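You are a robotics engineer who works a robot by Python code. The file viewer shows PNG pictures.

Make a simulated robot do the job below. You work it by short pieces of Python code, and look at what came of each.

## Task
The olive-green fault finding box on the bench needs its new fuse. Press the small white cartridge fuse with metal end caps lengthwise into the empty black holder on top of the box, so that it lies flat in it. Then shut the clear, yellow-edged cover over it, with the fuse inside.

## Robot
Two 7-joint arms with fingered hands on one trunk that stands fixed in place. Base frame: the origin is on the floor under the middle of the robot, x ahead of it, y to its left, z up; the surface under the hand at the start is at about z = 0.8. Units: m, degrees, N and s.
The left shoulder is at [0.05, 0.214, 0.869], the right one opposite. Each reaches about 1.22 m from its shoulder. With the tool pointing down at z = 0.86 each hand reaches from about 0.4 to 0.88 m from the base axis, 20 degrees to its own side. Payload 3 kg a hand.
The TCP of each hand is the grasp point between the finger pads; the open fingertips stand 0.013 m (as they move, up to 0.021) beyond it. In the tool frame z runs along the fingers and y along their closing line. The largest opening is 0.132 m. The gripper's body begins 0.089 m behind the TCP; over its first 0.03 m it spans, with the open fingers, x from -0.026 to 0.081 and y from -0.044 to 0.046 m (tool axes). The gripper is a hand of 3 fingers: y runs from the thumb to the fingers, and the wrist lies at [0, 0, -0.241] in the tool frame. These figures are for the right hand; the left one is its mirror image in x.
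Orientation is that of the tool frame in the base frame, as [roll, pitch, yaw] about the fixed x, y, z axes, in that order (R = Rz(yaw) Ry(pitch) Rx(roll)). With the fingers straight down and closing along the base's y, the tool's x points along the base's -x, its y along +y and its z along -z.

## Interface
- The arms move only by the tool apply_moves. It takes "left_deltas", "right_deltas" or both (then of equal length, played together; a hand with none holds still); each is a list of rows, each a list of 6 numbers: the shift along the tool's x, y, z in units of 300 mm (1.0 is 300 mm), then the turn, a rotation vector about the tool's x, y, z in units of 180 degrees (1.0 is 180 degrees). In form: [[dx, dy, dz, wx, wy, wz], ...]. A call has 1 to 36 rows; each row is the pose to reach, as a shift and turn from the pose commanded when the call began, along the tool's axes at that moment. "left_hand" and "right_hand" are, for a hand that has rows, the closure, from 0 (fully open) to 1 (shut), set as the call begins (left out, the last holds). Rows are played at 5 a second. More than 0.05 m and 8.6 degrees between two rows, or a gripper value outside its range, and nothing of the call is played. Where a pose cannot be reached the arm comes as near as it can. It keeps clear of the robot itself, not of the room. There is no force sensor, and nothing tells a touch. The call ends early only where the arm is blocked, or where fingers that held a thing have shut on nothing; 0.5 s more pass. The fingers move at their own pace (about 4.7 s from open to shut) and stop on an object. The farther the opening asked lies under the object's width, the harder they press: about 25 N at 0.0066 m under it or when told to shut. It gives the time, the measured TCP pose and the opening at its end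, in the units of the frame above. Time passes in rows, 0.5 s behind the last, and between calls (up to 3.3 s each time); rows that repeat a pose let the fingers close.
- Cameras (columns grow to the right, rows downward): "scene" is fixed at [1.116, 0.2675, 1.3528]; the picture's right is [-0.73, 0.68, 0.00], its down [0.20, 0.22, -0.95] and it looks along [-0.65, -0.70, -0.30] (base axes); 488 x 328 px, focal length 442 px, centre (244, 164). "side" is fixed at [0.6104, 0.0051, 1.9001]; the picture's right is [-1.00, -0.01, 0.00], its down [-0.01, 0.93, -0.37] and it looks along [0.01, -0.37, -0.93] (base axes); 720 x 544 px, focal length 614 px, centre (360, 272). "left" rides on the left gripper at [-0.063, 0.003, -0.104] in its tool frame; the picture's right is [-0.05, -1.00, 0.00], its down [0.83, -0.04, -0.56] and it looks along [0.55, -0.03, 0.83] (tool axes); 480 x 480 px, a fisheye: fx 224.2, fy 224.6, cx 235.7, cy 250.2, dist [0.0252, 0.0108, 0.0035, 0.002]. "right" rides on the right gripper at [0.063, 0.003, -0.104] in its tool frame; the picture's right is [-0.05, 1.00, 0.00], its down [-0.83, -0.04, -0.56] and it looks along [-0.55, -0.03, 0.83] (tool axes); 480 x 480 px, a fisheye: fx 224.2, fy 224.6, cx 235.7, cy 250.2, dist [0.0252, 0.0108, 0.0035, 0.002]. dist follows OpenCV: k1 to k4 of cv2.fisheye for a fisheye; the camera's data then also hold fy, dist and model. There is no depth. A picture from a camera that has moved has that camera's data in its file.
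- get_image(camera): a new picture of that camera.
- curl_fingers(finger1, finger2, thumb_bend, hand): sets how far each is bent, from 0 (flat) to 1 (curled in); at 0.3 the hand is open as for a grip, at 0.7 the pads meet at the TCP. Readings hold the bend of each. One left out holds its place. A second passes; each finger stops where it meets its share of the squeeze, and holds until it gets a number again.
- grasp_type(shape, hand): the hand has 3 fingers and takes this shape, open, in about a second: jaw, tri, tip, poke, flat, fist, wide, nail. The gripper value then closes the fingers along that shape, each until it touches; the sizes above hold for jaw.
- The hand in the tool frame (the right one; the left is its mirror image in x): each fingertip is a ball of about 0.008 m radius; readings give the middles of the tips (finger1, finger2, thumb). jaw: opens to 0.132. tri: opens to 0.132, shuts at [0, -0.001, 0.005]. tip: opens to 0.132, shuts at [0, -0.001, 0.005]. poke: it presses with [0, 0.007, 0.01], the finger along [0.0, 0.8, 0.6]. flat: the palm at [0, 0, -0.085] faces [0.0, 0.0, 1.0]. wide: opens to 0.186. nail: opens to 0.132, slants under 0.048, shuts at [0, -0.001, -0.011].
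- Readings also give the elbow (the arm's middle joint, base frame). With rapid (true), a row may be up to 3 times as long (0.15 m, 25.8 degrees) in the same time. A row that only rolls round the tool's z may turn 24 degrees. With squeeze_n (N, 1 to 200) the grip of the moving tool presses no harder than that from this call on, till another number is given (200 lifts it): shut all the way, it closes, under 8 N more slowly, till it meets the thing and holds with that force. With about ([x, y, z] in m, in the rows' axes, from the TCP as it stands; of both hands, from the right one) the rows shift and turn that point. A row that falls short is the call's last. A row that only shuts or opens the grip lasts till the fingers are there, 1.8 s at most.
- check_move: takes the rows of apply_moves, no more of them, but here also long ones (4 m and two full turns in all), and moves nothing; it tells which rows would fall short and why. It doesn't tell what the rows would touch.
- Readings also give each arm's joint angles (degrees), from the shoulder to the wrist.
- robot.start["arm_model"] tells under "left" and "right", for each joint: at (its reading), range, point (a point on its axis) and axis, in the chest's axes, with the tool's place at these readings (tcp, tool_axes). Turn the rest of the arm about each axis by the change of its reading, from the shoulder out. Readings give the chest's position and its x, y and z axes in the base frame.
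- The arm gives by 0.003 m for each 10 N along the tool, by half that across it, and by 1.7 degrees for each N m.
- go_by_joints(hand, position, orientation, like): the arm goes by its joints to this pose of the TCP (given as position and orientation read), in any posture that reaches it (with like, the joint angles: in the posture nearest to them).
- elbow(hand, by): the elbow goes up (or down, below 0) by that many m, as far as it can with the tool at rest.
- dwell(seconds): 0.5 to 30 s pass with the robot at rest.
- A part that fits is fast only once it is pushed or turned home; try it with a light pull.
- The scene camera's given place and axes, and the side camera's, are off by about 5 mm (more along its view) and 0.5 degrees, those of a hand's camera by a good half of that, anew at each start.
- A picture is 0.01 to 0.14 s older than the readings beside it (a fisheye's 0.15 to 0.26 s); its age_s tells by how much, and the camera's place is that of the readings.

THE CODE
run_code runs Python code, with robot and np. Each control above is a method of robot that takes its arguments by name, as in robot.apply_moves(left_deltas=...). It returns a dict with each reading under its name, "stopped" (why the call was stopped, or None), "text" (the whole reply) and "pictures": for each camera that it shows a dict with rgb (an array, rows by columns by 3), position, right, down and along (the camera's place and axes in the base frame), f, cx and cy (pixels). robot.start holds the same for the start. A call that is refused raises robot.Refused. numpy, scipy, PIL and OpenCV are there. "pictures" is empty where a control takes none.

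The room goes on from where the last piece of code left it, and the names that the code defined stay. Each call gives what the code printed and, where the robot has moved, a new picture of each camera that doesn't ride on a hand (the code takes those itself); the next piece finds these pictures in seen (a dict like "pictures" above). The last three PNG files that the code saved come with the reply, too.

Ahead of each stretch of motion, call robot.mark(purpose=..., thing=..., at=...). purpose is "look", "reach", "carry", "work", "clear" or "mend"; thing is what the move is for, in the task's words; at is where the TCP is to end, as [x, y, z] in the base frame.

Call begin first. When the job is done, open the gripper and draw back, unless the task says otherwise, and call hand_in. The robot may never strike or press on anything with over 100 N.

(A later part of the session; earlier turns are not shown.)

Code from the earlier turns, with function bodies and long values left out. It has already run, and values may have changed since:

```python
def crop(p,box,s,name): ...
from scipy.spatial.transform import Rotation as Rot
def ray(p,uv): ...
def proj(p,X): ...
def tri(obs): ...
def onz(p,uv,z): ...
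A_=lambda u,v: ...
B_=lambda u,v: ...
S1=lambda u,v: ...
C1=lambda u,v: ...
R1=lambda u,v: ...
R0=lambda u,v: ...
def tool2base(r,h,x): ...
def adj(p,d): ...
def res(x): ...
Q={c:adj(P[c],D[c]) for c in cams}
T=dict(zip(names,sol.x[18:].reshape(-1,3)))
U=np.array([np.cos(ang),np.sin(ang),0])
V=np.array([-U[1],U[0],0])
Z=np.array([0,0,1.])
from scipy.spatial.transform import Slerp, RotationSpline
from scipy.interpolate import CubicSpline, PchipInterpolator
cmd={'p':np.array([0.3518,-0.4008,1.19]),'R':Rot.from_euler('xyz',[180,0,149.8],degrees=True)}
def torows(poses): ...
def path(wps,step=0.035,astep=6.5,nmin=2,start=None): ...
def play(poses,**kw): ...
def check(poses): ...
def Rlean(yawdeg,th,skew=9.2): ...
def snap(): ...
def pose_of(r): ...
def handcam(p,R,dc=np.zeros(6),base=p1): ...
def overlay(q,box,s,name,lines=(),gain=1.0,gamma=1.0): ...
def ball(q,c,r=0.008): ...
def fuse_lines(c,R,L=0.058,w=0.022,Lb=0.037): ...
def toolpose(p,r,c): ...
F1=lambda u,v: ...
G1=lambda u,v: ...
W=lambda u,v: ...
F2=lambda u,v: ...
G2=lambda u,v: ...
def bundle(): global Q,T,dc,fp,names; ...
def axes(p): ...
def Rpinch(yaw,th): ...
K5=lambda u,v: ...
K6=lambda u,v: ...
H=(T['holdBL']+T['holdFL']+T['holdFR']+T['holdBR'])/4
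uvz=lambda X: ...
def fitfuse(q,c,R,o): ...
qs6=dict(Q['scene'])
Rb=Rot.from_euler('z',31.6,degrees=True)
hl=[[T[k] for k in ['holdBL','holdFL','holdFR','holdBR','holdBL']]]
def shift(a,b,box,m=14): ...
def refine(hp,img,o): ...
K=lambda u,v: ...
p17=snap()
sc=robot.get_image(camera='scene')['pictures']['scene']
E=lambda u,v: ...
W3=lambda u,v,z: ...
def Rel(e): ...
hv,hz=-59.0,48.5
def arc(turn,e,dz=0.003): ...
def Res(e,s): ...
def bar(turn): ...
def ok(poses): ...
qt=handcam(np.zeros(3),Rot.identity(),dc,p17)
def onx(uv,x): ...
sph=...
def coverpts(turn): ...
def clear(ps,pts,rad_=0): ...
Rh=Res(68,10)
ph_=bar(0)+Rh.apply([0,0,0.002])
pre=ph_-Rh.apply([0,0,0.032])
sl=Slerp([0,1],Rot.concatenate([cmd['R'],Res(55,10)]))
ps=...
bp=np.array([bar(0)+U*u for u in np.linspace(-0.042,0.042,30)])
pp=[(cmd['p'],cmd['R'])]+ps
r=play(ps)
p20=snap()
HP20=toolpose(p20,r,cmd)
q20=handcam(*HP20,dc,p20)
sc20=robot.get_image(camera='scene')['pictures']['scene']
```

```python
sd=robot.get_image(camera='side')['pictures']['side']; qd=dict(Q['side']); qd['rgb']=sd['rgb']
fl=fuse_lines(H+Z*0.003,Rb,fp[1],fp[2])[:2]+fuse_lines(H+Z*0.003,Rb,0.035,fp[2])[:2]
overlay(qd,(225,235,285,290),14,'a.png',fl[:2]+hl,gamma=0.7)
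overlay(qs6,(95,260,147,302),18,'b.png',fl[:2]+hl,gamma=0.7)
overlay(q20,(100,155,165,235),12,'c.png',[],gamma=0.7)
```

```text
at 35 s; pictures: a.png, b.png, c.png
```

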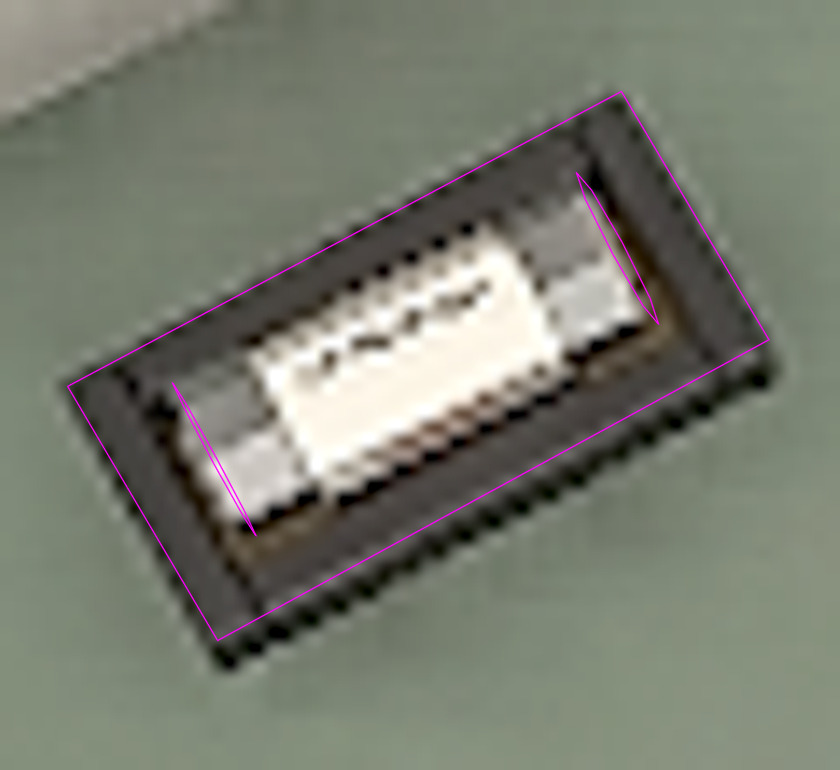

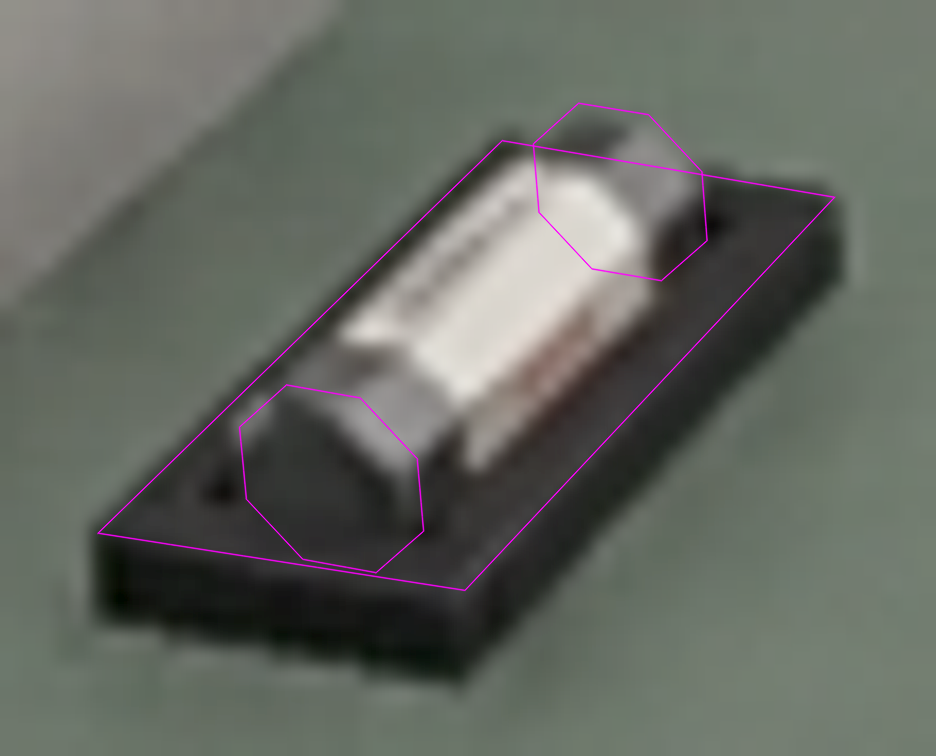

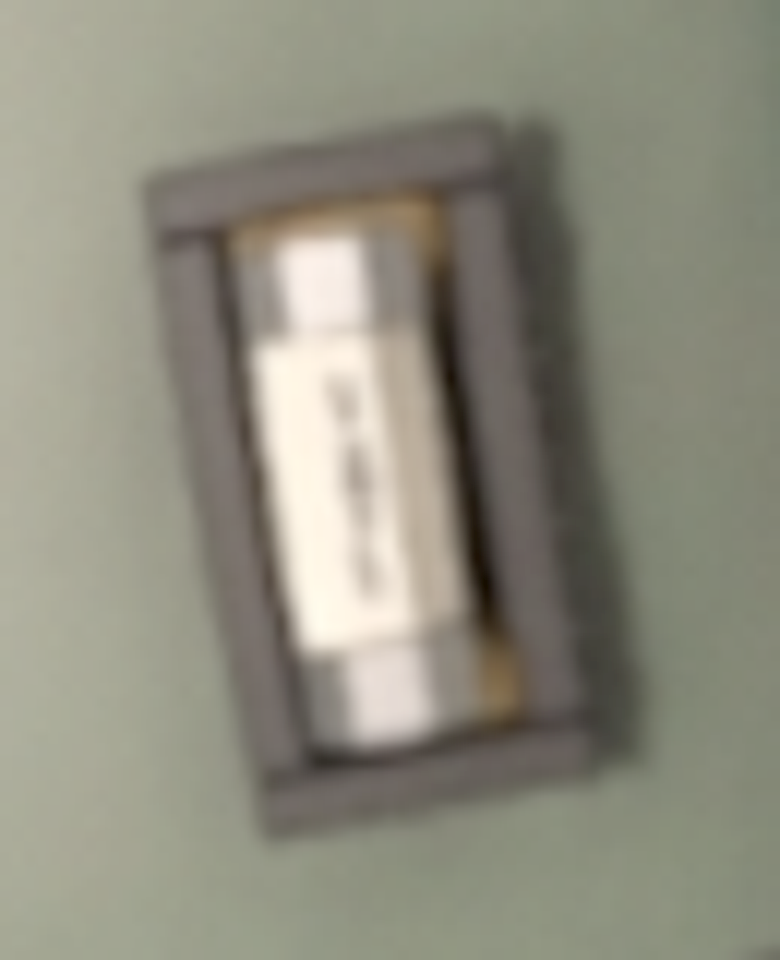

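```python
ph_=bar(0)+Rh.apply([0,0,0.002])+U*0.001-V*0.0005
robot.mark(purpose='reach',thing='handle of the clear yellow-edged cover',at=[float(v) for v in ph_])
r=play(path([(ph_,Rh)],step=0.012))
r=play([(ph_,Rh)],right_hand=1.0,squeeze_n=8)
p21=snap(); HP21=toolpose(p21,r,cmd); q21=handcam(*HP21,dc,p21)
overlay(q21,(100,60,380,400),3,'b.png',[[bar(0)-U*0.042,bar(0)+U*0.042]],gamma=0.7)
qs6['rgb']=robot.get_image(camera='scene')['pictures']['scene']['rgb']
overlay(qs6,(30,130,140,240),9,'c.png',[],gamma=0.7)
```

```text
t 36.6 rows 4 stopped None pos [0.8399, -0.4808, 1.0917] err mm [-0.2265  0.9815 -0.3968] rot err [ 0.1635 -0.0494 -0.1693]
 width 0.0267 bend [0.62, 0.62, 0.62] tips [[0.0125, 0.0216, 0.0059], [-0.0119, 0.0208, 0.0053], [-0.0004, -0.0229, 0.0042]] q [28.2, 21.3, -7.4, -1.3, -1.4, 32.7, 42.5]
t 38.7 rows 1 stopped None pos [0.8397, -0.4814, 1.0911] err mm [-0.4265  0.3815 -0.9968] rot err [ 0.1635 -0.0496 -0.2693]
 width 0.004 bend [0.68, 0.7, 0.69] tips [[0.0119, 0.0109, 0.0047], [-0.0117, 0.0079, 0.0046], [-0.0001, -0.0102, 0.0038]] q [28.2, 21.3, -7.4, -1.3, -1.4, 32.7, 42.6]
read-cmd [-0.4265  0.3815 -0.9968] cam-cmd [ 0.2987  1.5206 -1.3525] [ 0.1283  0.0071 -0.1489]
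at 39 s; pictures: scene, side, b.png, c.png
```

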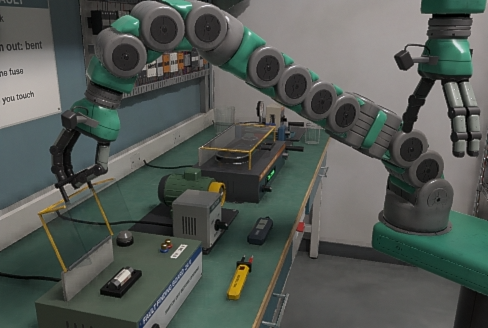

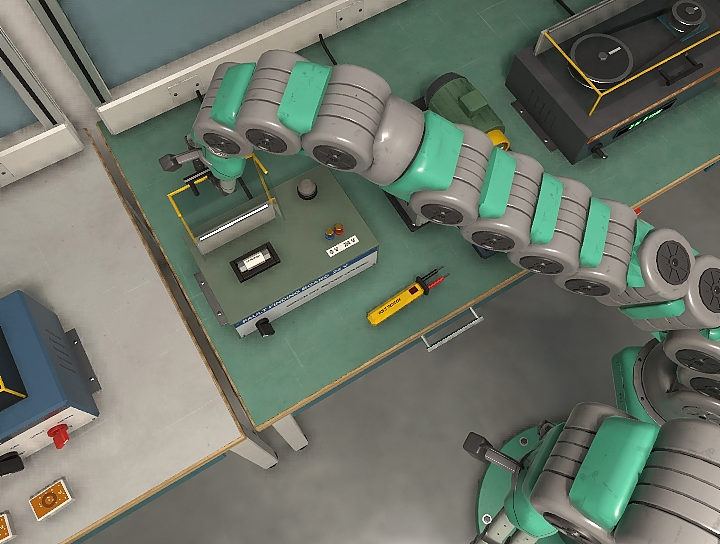

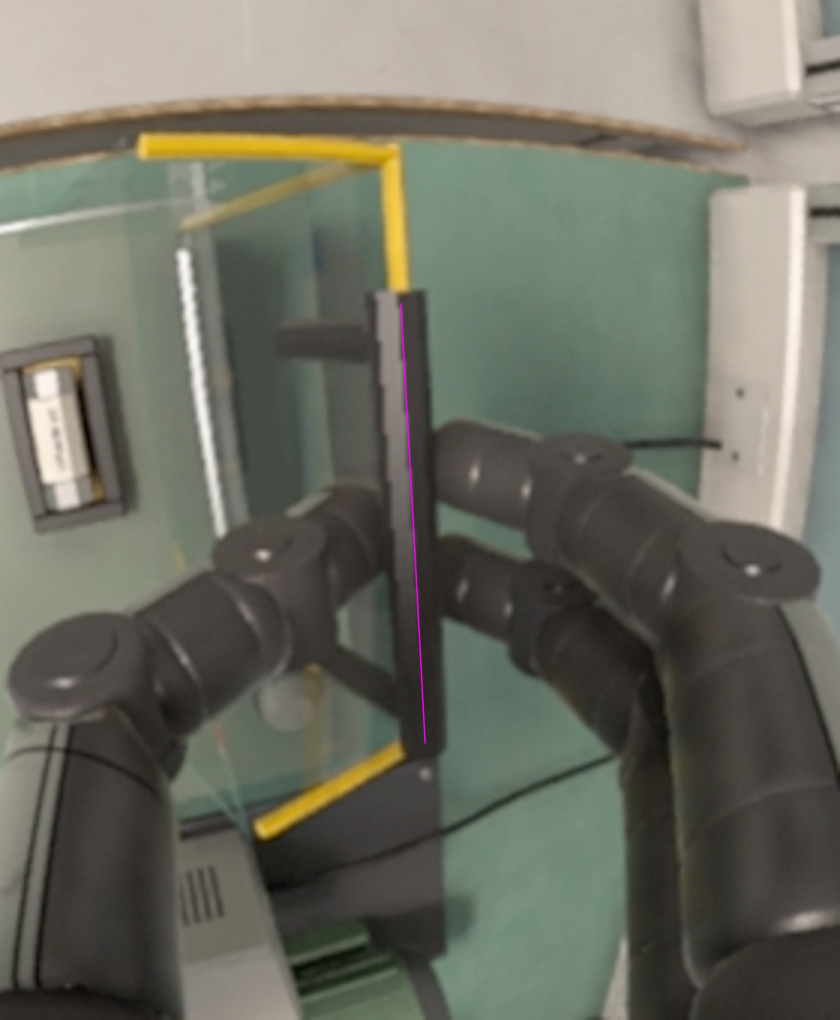

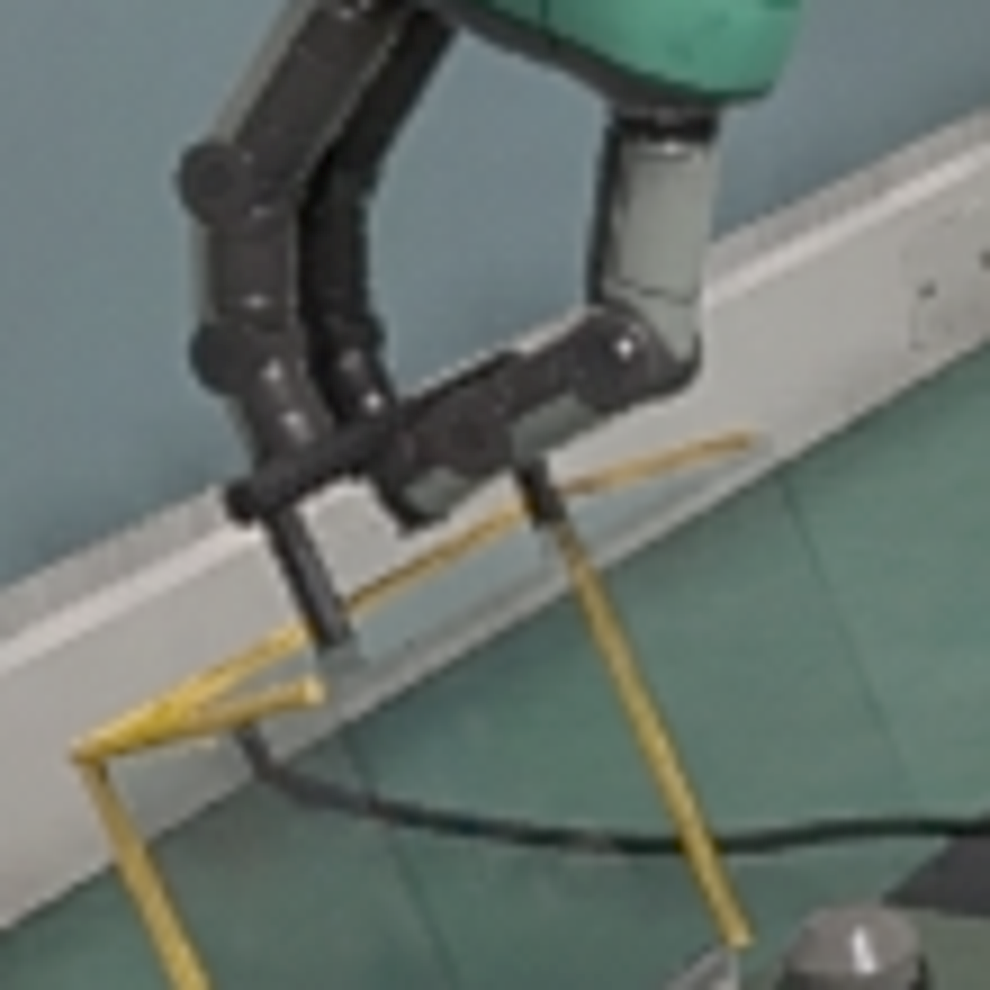

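```python
def cpose(t):
    e=float(PchipInterpolator([0,25,60,115],[68,68,59,32])(t)); R=Res(e,np.interp(t,[0,112],[10,5]))
    return (bar(t)+R.apply([0,0,0.002])+U*0.001-V*0.0005,R)
n=18; x=np.arange(1,n+1)/n; ts=109*(0.3*x+0.7*(3*x**2-2*x**3))
ps=[cpose(t) for t in ts]; c_=ok(ps+[cpose(113)]); print(c_)
assert c_=='ok'
robot.mark(purpose='work',thing='shut the clear yellow-edged cover',at=[float(v) for v in ps[-1][0]])
r=play(ps)
p22=snap(); HP22=toolpose(p22,r,cmd); q22=handcam(*HP22,dc,p22)
def coverlines(turn):
    out=[]
    Rr=Rot.from_rotvec(-U*np.radians(turn)); h=W3(0,hv,hz); f=lambda k:h+Rr.apply(T[k]-h)
    return [[f('covHL'),f('covTL'),f('covTLtip')],[f('covHR'),f('covTR'),f('covTRtip')],[f('covTL'),f('covTR')]]
overlay(q22,(0,0,480,480),2,'b.png',coverlines(110),gamma=0.7)
qs6['rgb']=robot.get_image(camera='scene')['pictures']['scene']['rgb']
overlay(qs6,(50,210,210,328),8,'c.png',coverlines(110),gamma=0.7)
```

```text
row 16 (row 16: the arm would meet the other arm; short by 0.012 m and 3.0 degrees; another posture o
Traceback (most recent call last):
  File "code37", line 6, in <module>
    assert c_=='ok'
           ^^^^^^^^
AssertionError
at 39 s; pictures: scene, side
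```

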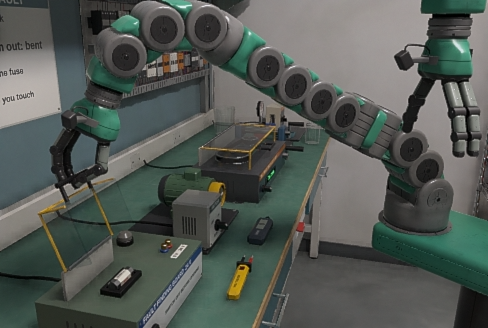

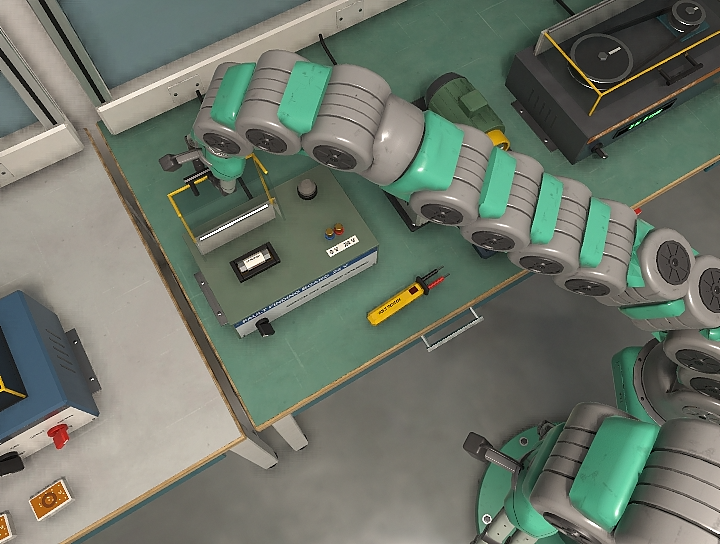

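```python
def cpose(t,e1,s1):
    e=float(PchipInterpolator([0,25,70,115],[68,68,(68+e1)/2+3,e1])(t)); R=Res(e,np.interp(t,[0,112],[10,s1]))
    return (bar(t)+R.apply([0,0,0.002])+U*0.001-V*0.0005,R)
for e1 in [36,40,44,48]:
    for s1 in [5,10]:
        ps=[cpose(t,e1,s1) for t in ts]; last=cpose(113,e1,s1)
        print(e1,s1,clear([cpose(110,e1,s1)],coverpts(110)),ok(ps+[last,(last[0]-last[1].apply([0,0,0.025]),Res(e1+6,s1)),(last[0]+V*0.025+Z*0.09-U*0.04,Res(e1+22,s1+8))]))
```

```text
36 5 [1] row 16 (row 16: the arm would meet the other arm; short by 0.006 m and 1.0 degrees; another posture o
36 10 [1] row 16 (row 16: the arm would meet the other arm; short by 0.007 m and 1.0 degrees; another posture o
40 5 [0] row 19 (row 19: the arm would meet the other arm; short by 0.01 m and 2.0 degrees; another posture of
40 10 [0] row 18 (row 18: the arm would meet the other arm; short by 0.006 m and 1.0 degrees; another posture o
44 5 [0] ok
44 10 [-1] ok
48 5 [-1] ok
48 10 [-1] ok
at 39 s; pictures: scene, side
```

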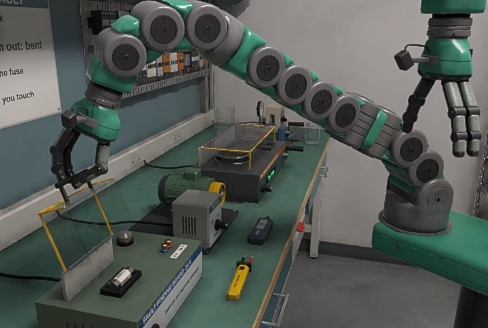

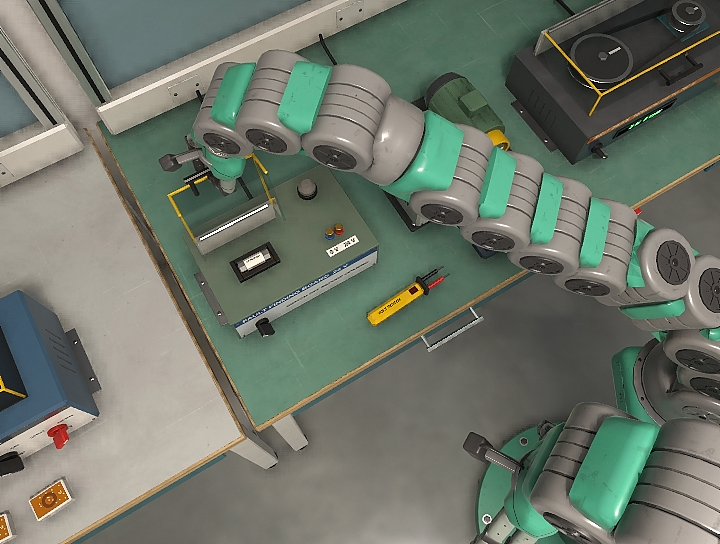

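```python
ps=[cpose(t,45,5) for t in ts]; c_=ok(ps+[cpose(113,45,5)]); print(c_)
assert c_=='ok'
robot.mark(purpose='work',thing='shut the clear yellow-edged cover',at=[float(v) for v in ps[-1][0]])
r=play(ps)
p22=snap(); HP22=toolpose(p22,r,cmd); q22=handcam(*HP22,dc,p22)
def coverlines(turn):
    Rr=Rot.from_rotvec(-U*np.radians(turn)); h=W3(0,hv,hz); f=lambda k:h+Rr.apply(T[k]-h)
    return [[f('covHL'),f('covTL'),f('covTLtip')],[f('covHR'),f('covTR'),f('covTRtip')],[f('covTL'),f('covTR')]]
overlay(q22,(0,0,480,480),2,'b.png',coverlines(110),gamma=0.7)
sc22=robot.get_image(camera='scene')['pictures']['scene']; qs6['rgb']=sc22['rgb']
overlay(qs6,(50,210,210,328),8,'c.png',coverlines(110),gamma=0.7)
```

```text
ok
t 43.6 rows 18 stopped None pos [0.7552, -0.3408, 0.9267] err mm [ 2.044  -0.0244  3.4322] rot err [ 0.0697 -0.2322  0.3001]
 width 0.0018 bend [0.69, 0.7, 0.73] tips [[0.0115, 0.0103, 0.0052], [-0.0119, 0.0072, 0.0049], [-0.0002, -0.0025, 0.0013]] q [14.7, 11.5, -20.3, 21.9, -12.7, 10.6, 82.7]
read-cmd [ 2.044  -0.0244  3.4322] cam-cmd [1.4816 1.3809 2.637 ] [-0.0638 -0.2064  0.4735]
at 44 s; pictures: scene, side, b.png, c.png
```

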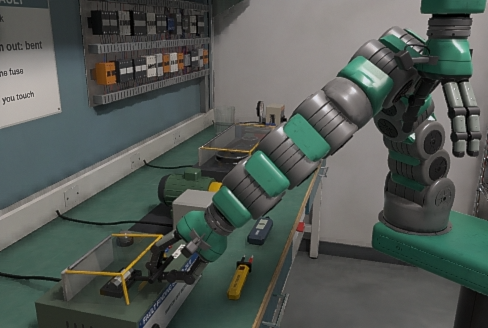

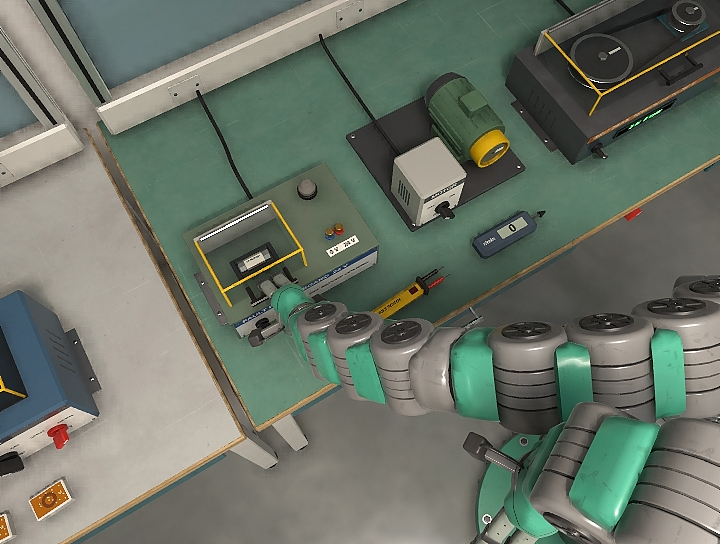

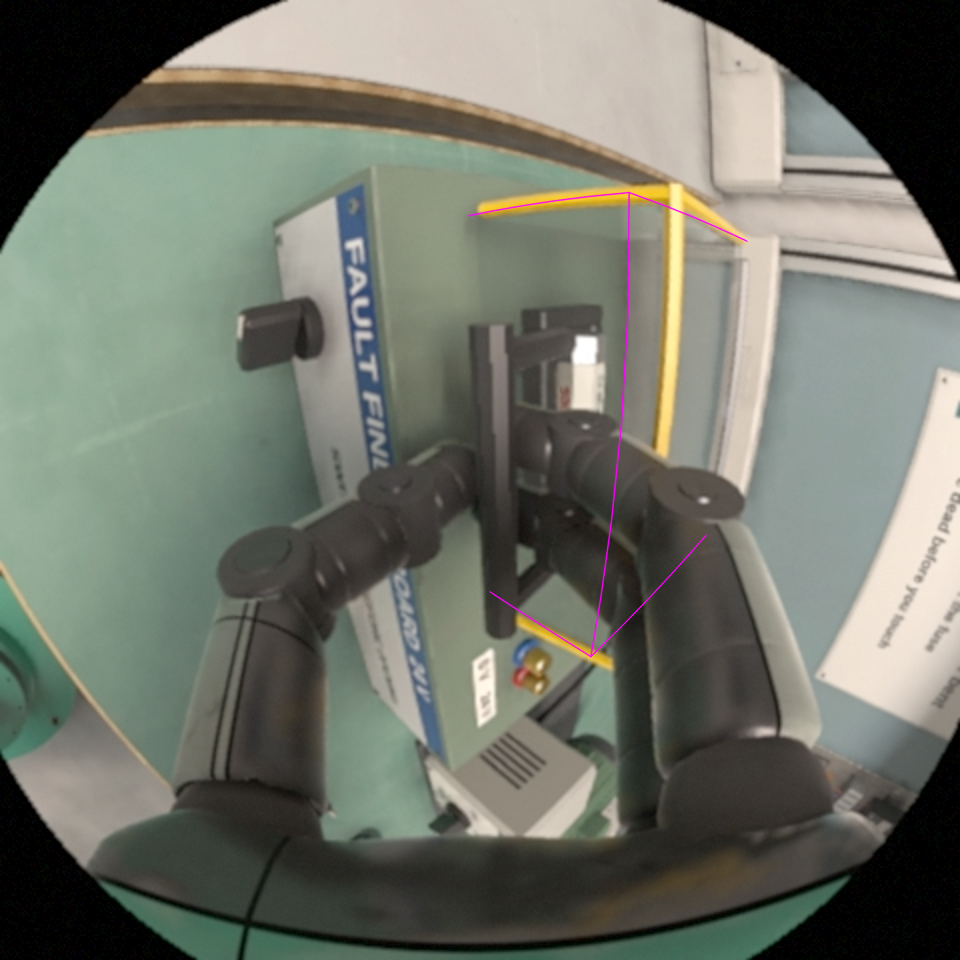

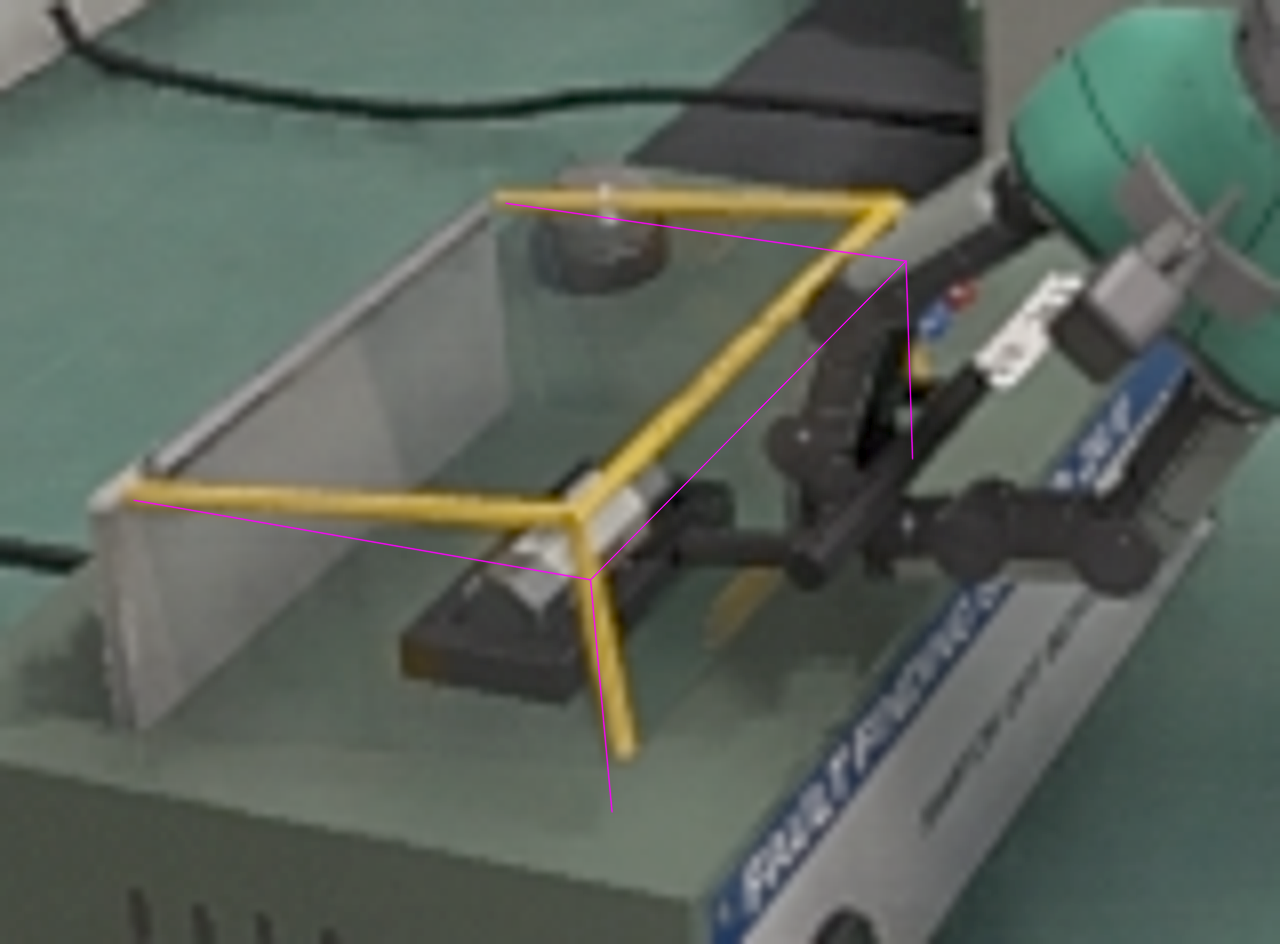

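```python
sd22=robot.get_image(camera='side')['pictures']['side']; qd['rgb']=sd22['rgb']
overlay(qd,(180,185,330,335),7,'a.png',[],gamma=0.7)
C2=lambda u,v:(50+u/8,210+v/8)
res_={}
for k,o in {'TL':[(qs6,C2(575,516)),(q22,W(677,186))],'tipL':[(qs6,C2(627,755)),(q22,W(479,210))],'barL':[(qs6,C2(808,567)),(q22,W(492,325))],'HL':[(qs6,C2(125,492)),(q22,W(746,243))]}.items():
    X,e=tri(o); res_[k]=uvz(X); print(k,uvz(X),e,np.degrees(np.arctan2(uvz(X)[2]-hz,uvz(X)[1]-hv)),np.hypot(uvz(X)[2]-hz,uvz(X)[1]-hv))
b_=res_['barL']; print('bar in tool',HP22[1].inv().apply(W3(1,b_[1],b_[2])-np.array(r['right_position'])))
print([np.round(uvz(tool2base(r,'right',c)),1) for c in r['right_fingertips']], uvz(np.array(r['right_position'])),uvz(cmd['p']),r['right_elbow'],r['left_position'])
for uv,x_ in [(W(586,424),0.022),(W(698,492),0.023),(W(394,486),0.010),(W(265,556),0.011)]:
    c=onx(uv,x_); print(c,uvz(tool2base(r,'right',c)))
```

```text
TL [75.2254 50.1405 62.1306] [np.float64(1.5), np.float64(1.5)] 7.118855354488518 109.98842420463802
tipL [73.5618 57.3453  5.9683] [np.float64(1.6), np.float64(1.6)] -20.08062391636117 123.87566455801597
barL [43.3985 85.3947 37.5432] [np.float64(1.6), np.float64(1.6)] -4.339342013846515 144.80979021632945
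HL [ 73.1602 -60.6254  48.3113] [np.float64(0.8), np.float64(0.8)] -173.37717881018438 1.6363181358421093
bar in tool [-0.0012  0.0056 -0.0119]
[array([15.3, 71.2, 29.2]), array([-8.1, 72.2, 25.7]), array([ 3.2, 82.5, 22.5])] [ 3.3069 81.54   25.177 ] [ 1.579  82.632  21.7448] [0.4359, -0.1321, 1.2799] [0.4359, -0.0255, 1.1903]
[ 0.022   0.0246 -0.0167] [23.6307 76.211  55.5941]
[ 0.023   0.0372 -0.0457] [21.8509 86.6606 85.4421]
[ 0.01   -0.0174 -0.0187] [ 11.4436 107.6502  27.7307]
[ 0.011  -0.0389 -0.043 ] [ 10.0859 139.9004  30.9347]
at 44 s; pictures: a.png
```

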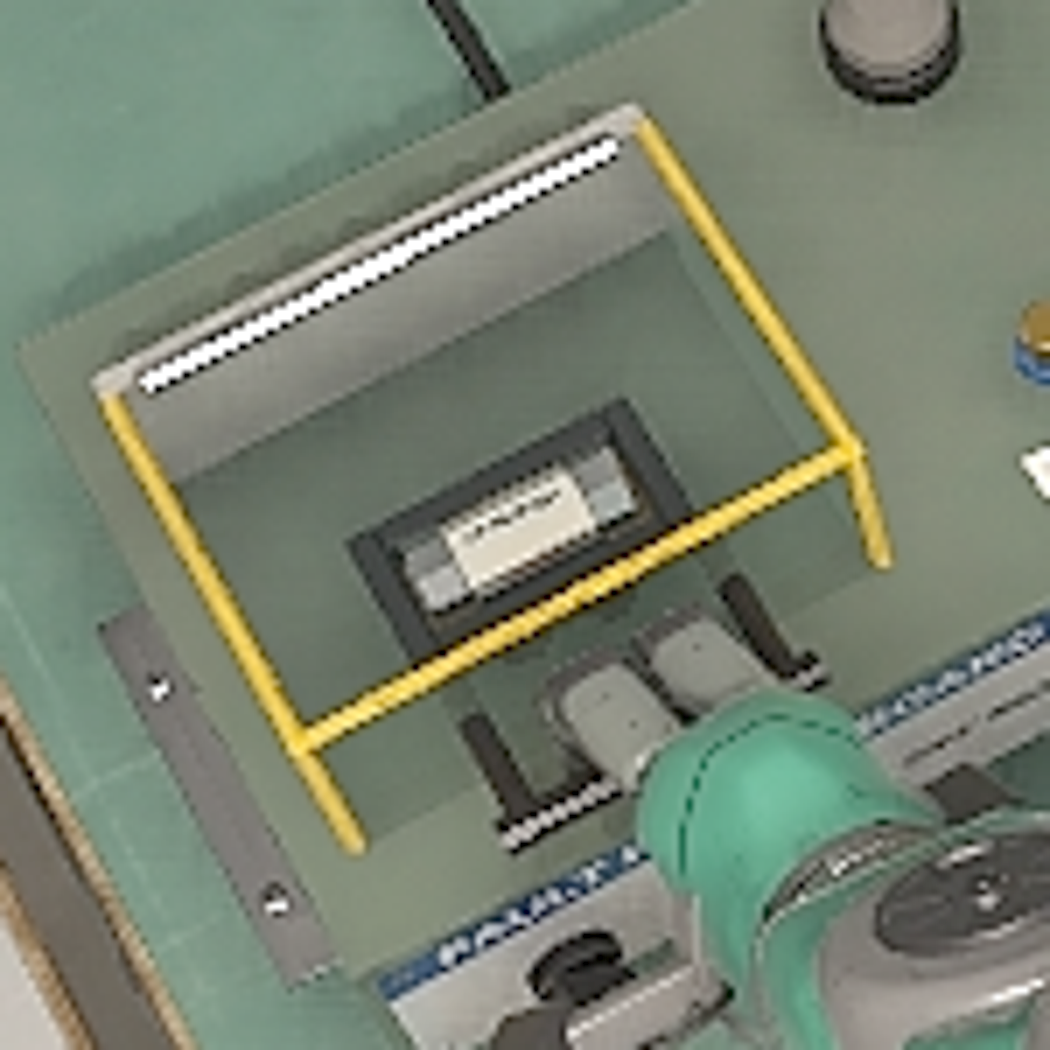

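```python
p0_,R0_=cmd['p'].copy(),cmd['R']
for e1,s1 in [(47,5),(50,5),(53,5),(50,12)]:
    sl=Slerp([0,1],Rot.concatenate([R0_,Res(e1,s1)]))
    ps=[(p0_+(-Z*0.019-V*0.0005)*f,sl(f)) for f in [0.2,0.45,0.7,0.88,1]]
    print(e1,s1,ok(ps+[(ps[-1][0]-Z*0.005,ps[-1][1])]))
print(np.degrees(np.arctan2(*(-R0_.apply([0,0,1])@np.array([Z,V]).T))))
overlay(qs6,(330,0,488,170),6,'c.png',[],gamma=0.7)
overlay(qd,(400,280,720,544),4,'a.png',[],gamma=0.7)
pl=robot.get_image(camera='left')['pictures']['left']; crop(pl,(0,0,480,480),2,'b.png')
print(r['text'])
```

```text
47 5 ok
50 5 ok
53 5 ok
50 12 ok
47.2920579710145
time: 43.6
left_position: [0.4359, -0.0255, 1.1903]
left_orientation: [-180.0, 0.0, 149.8]
left_width: 0.1321
left_shape: jaw
left_bend: [0.3, 0.3, 0.3]
left_fingertips: [[-0.0116, 0.074, 0.0052], [0.012, 0.0745, 0.0052], [-0.0001, -0.0747, 0.0035]]
left_joint angles: [-31.5, 3.3, -0.2, 16.7, 0.3, 34.4, 91.4]
left_elbow: [0.2241, 0.1056, 1.491]
right_position: [0.7552, -0.3408, 0.9267]
right_orientation: [137.1, -4.0, 35.4]
right_width: 0.0018
right_shape: jaw
right_bend: [0.69, 0.7, 0.73]
right_fingertips: [[0.0115, 0.0103, 0.0052], [-0.0119, 0.0072, 0.0049], [-0.0002, -0.0025, 0.0013]]
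right_joint angles: [14.7, 11.5, -20.3, 21.9, -12.7, 10.6, 82.7]
right_elbow: [0.4359, -0.1321, 1.2799]
right joints allow a turn about the tool's z of: [0.0, -280.0]
chest position: [0.0011, 0.0006, 0.9526]
chest axes: [[1.0, -0.0001, 0.0], [0.0001, 1.0, 0.0001], [0.0, -0.0001, 1.0]]
at 44 s; pictures: scene, side, c.png, a.png, b.png
```

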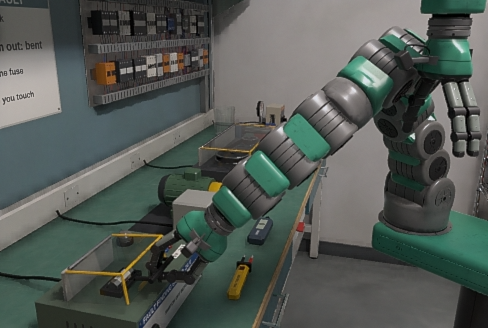

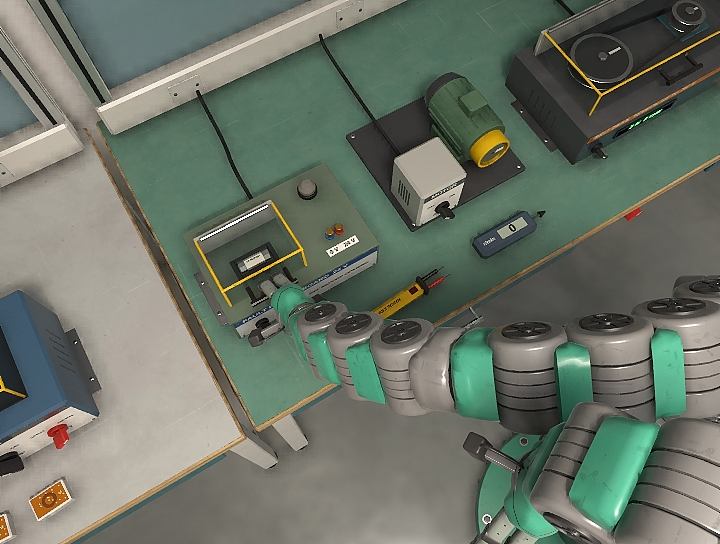

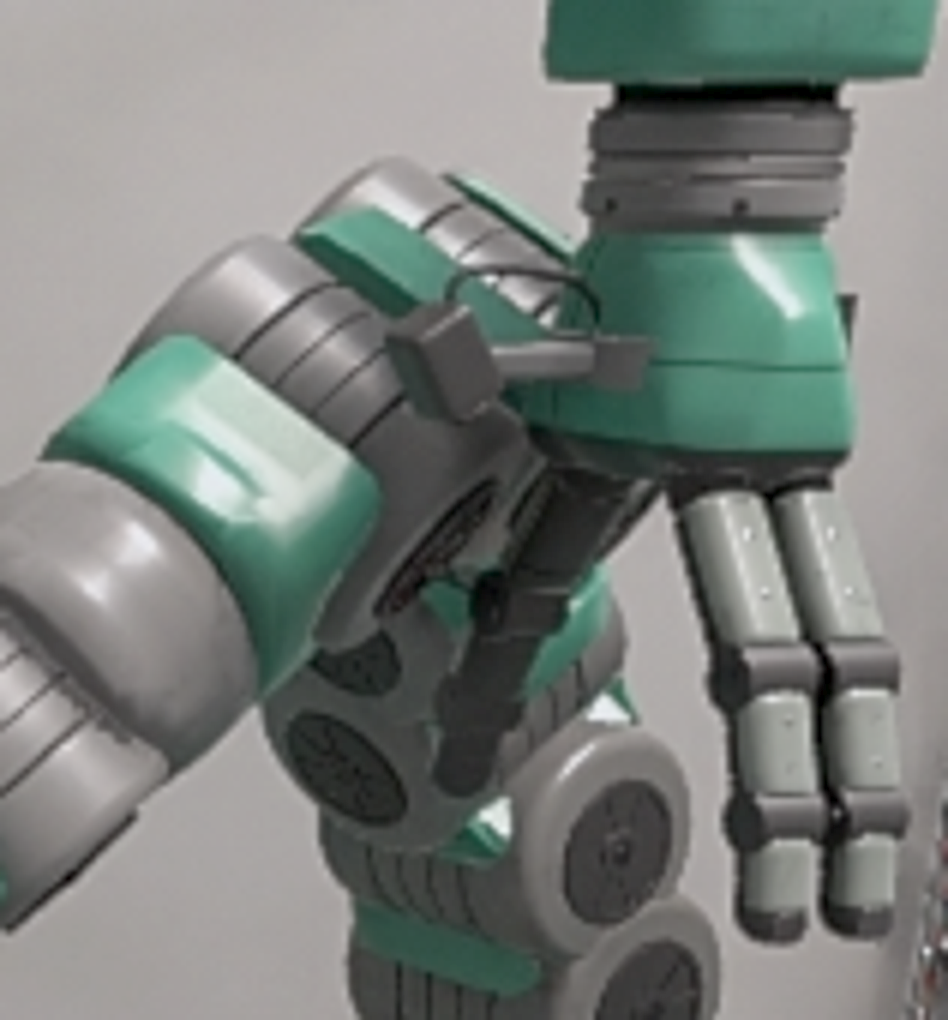

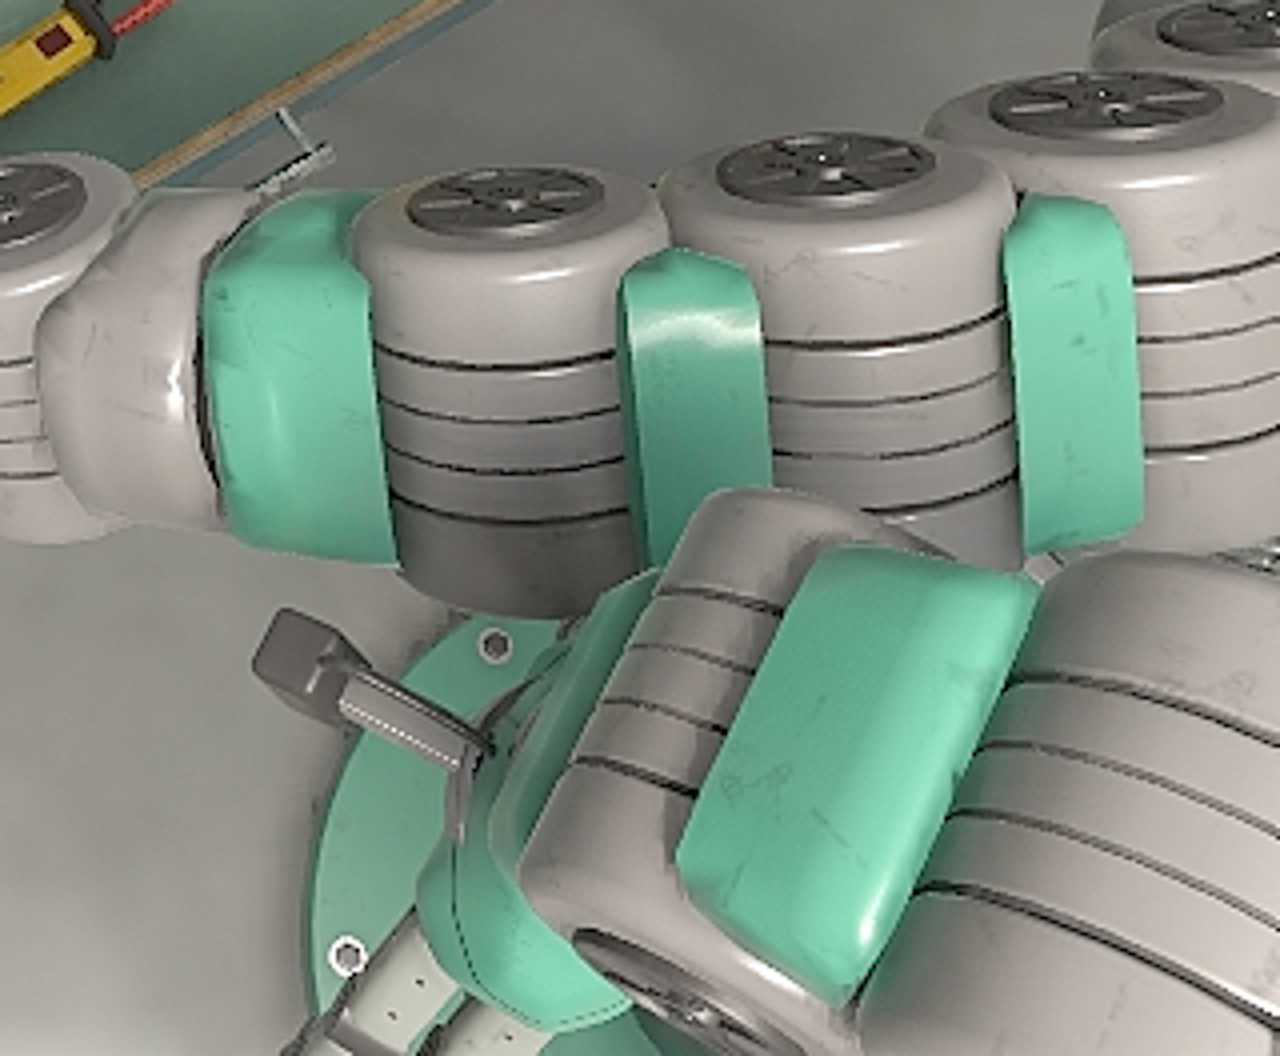

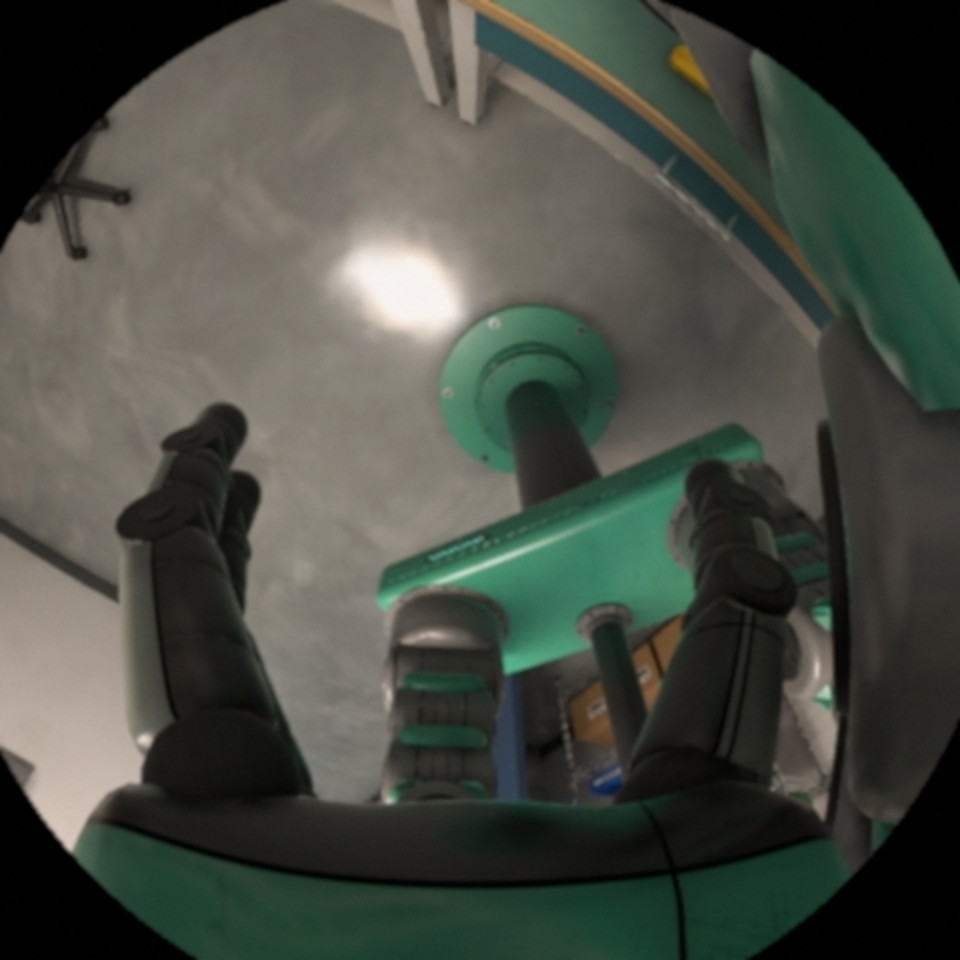

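```python
bnow=W3(1.5,85.4,37.5)
def atbar(y,z,e):
    R=Res(e,5); return (bnow-R.apply([0,y/1000,z/1000]),R)
ps1=[atbar(6.5,-12,49),atbar(5,-9.5,50.5),atbar(4,-6.5,52),atbar(3,-2.5,53.5),atbar(2,4,56),atbar(1.5,12,59)]
Rc=Res(76,5)
ps2=path([atbar(0,24,63),(W3(0,72,94),Res(71,5)),(W3(0,36,98),Rc),(W3(0,22,88),Rc)],step=0.018,start=ps1[-1])
print(clear(ps1+ps2,coverpts(103))); bp=np.array([bnow+U*u for u in np.linspace(-0.042,0.042,30)]); print(clear(ps1+ps2,bp,0.005))
c_=ok(ps1+ps2+[(W3(0,22,62),Rc)]); print(c_); assert c_=='ok'
robot.mark(purpose='reach',thing='top of the clear yellow-edged cover',at=[float(v) for v in ps2[-1][0]])
r=play(ps1+ps2,right_hand=0.82,squeeze_n=200)
print(r['right_elbow'],r['left_position'],r['left_joint angles'])
print([np.round(uvz(tool2base(r,'right',c)),1) for c in r['right_fingertips']])
p23=snap(); HP23=toolpose(p23,r,cmd); q23=handcam(*HP23,dc,p23)
overlay(q23,(0,0,480,480),2,'b.png',coverlines(103),gamma=0.7)
qs6['rgb']=robot.get_image(camera='scene')['pictures']['scene']['rgb']
overlay(qs6,(50,190,210,328),7,'c.png',coverlines(103),gamma=0.7)
```

```text
[-3, -2, -1, 1, 4, 8, 12, 13, 16, 23, 23, 17, 13, 7]
[7, 6, 5, 4, 4, 5, 10, 16, 23, 30, 35, 42, 45, 45]
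ok
t 46.8 rows 14 stopped None pos [0.7824, -0.3924, 0.9905] err mm [-1.1884  0.8409  0.977 ] rot err [ 0.0695 -0.0132  0.1844]
 width 0.0222 bend [0.63, 0.63, 0.63] tips [[0.0116, 0.0203, 0.0055], [-0.0122, 0.0198, 0.0054], [-0.0001, -0.021, 0.0044]] q [7.2, 16.2, 2.4, 10.6, -10.1, 25.3, 47.8]
[0.4849, -0.2961, 1.318] [0.4359, -0.0254, 1.1903] [-31.5, 3.3, -0.2, 16.7, 0.3, 34.4, 91.4]
[array([11.5,  2.6, 89.5]), array([-12.2,   2.5,  87.5]), array([-0.3, 42.7, 79.7])]
read-cmd [-1.1884  0.8409  0.977 ] cam-cmd [0.5034 2.4623 0.5705] [-0.0073  0.0192  0.4574]
at 47 s; pictures: scene, side, b.png, c.png
```

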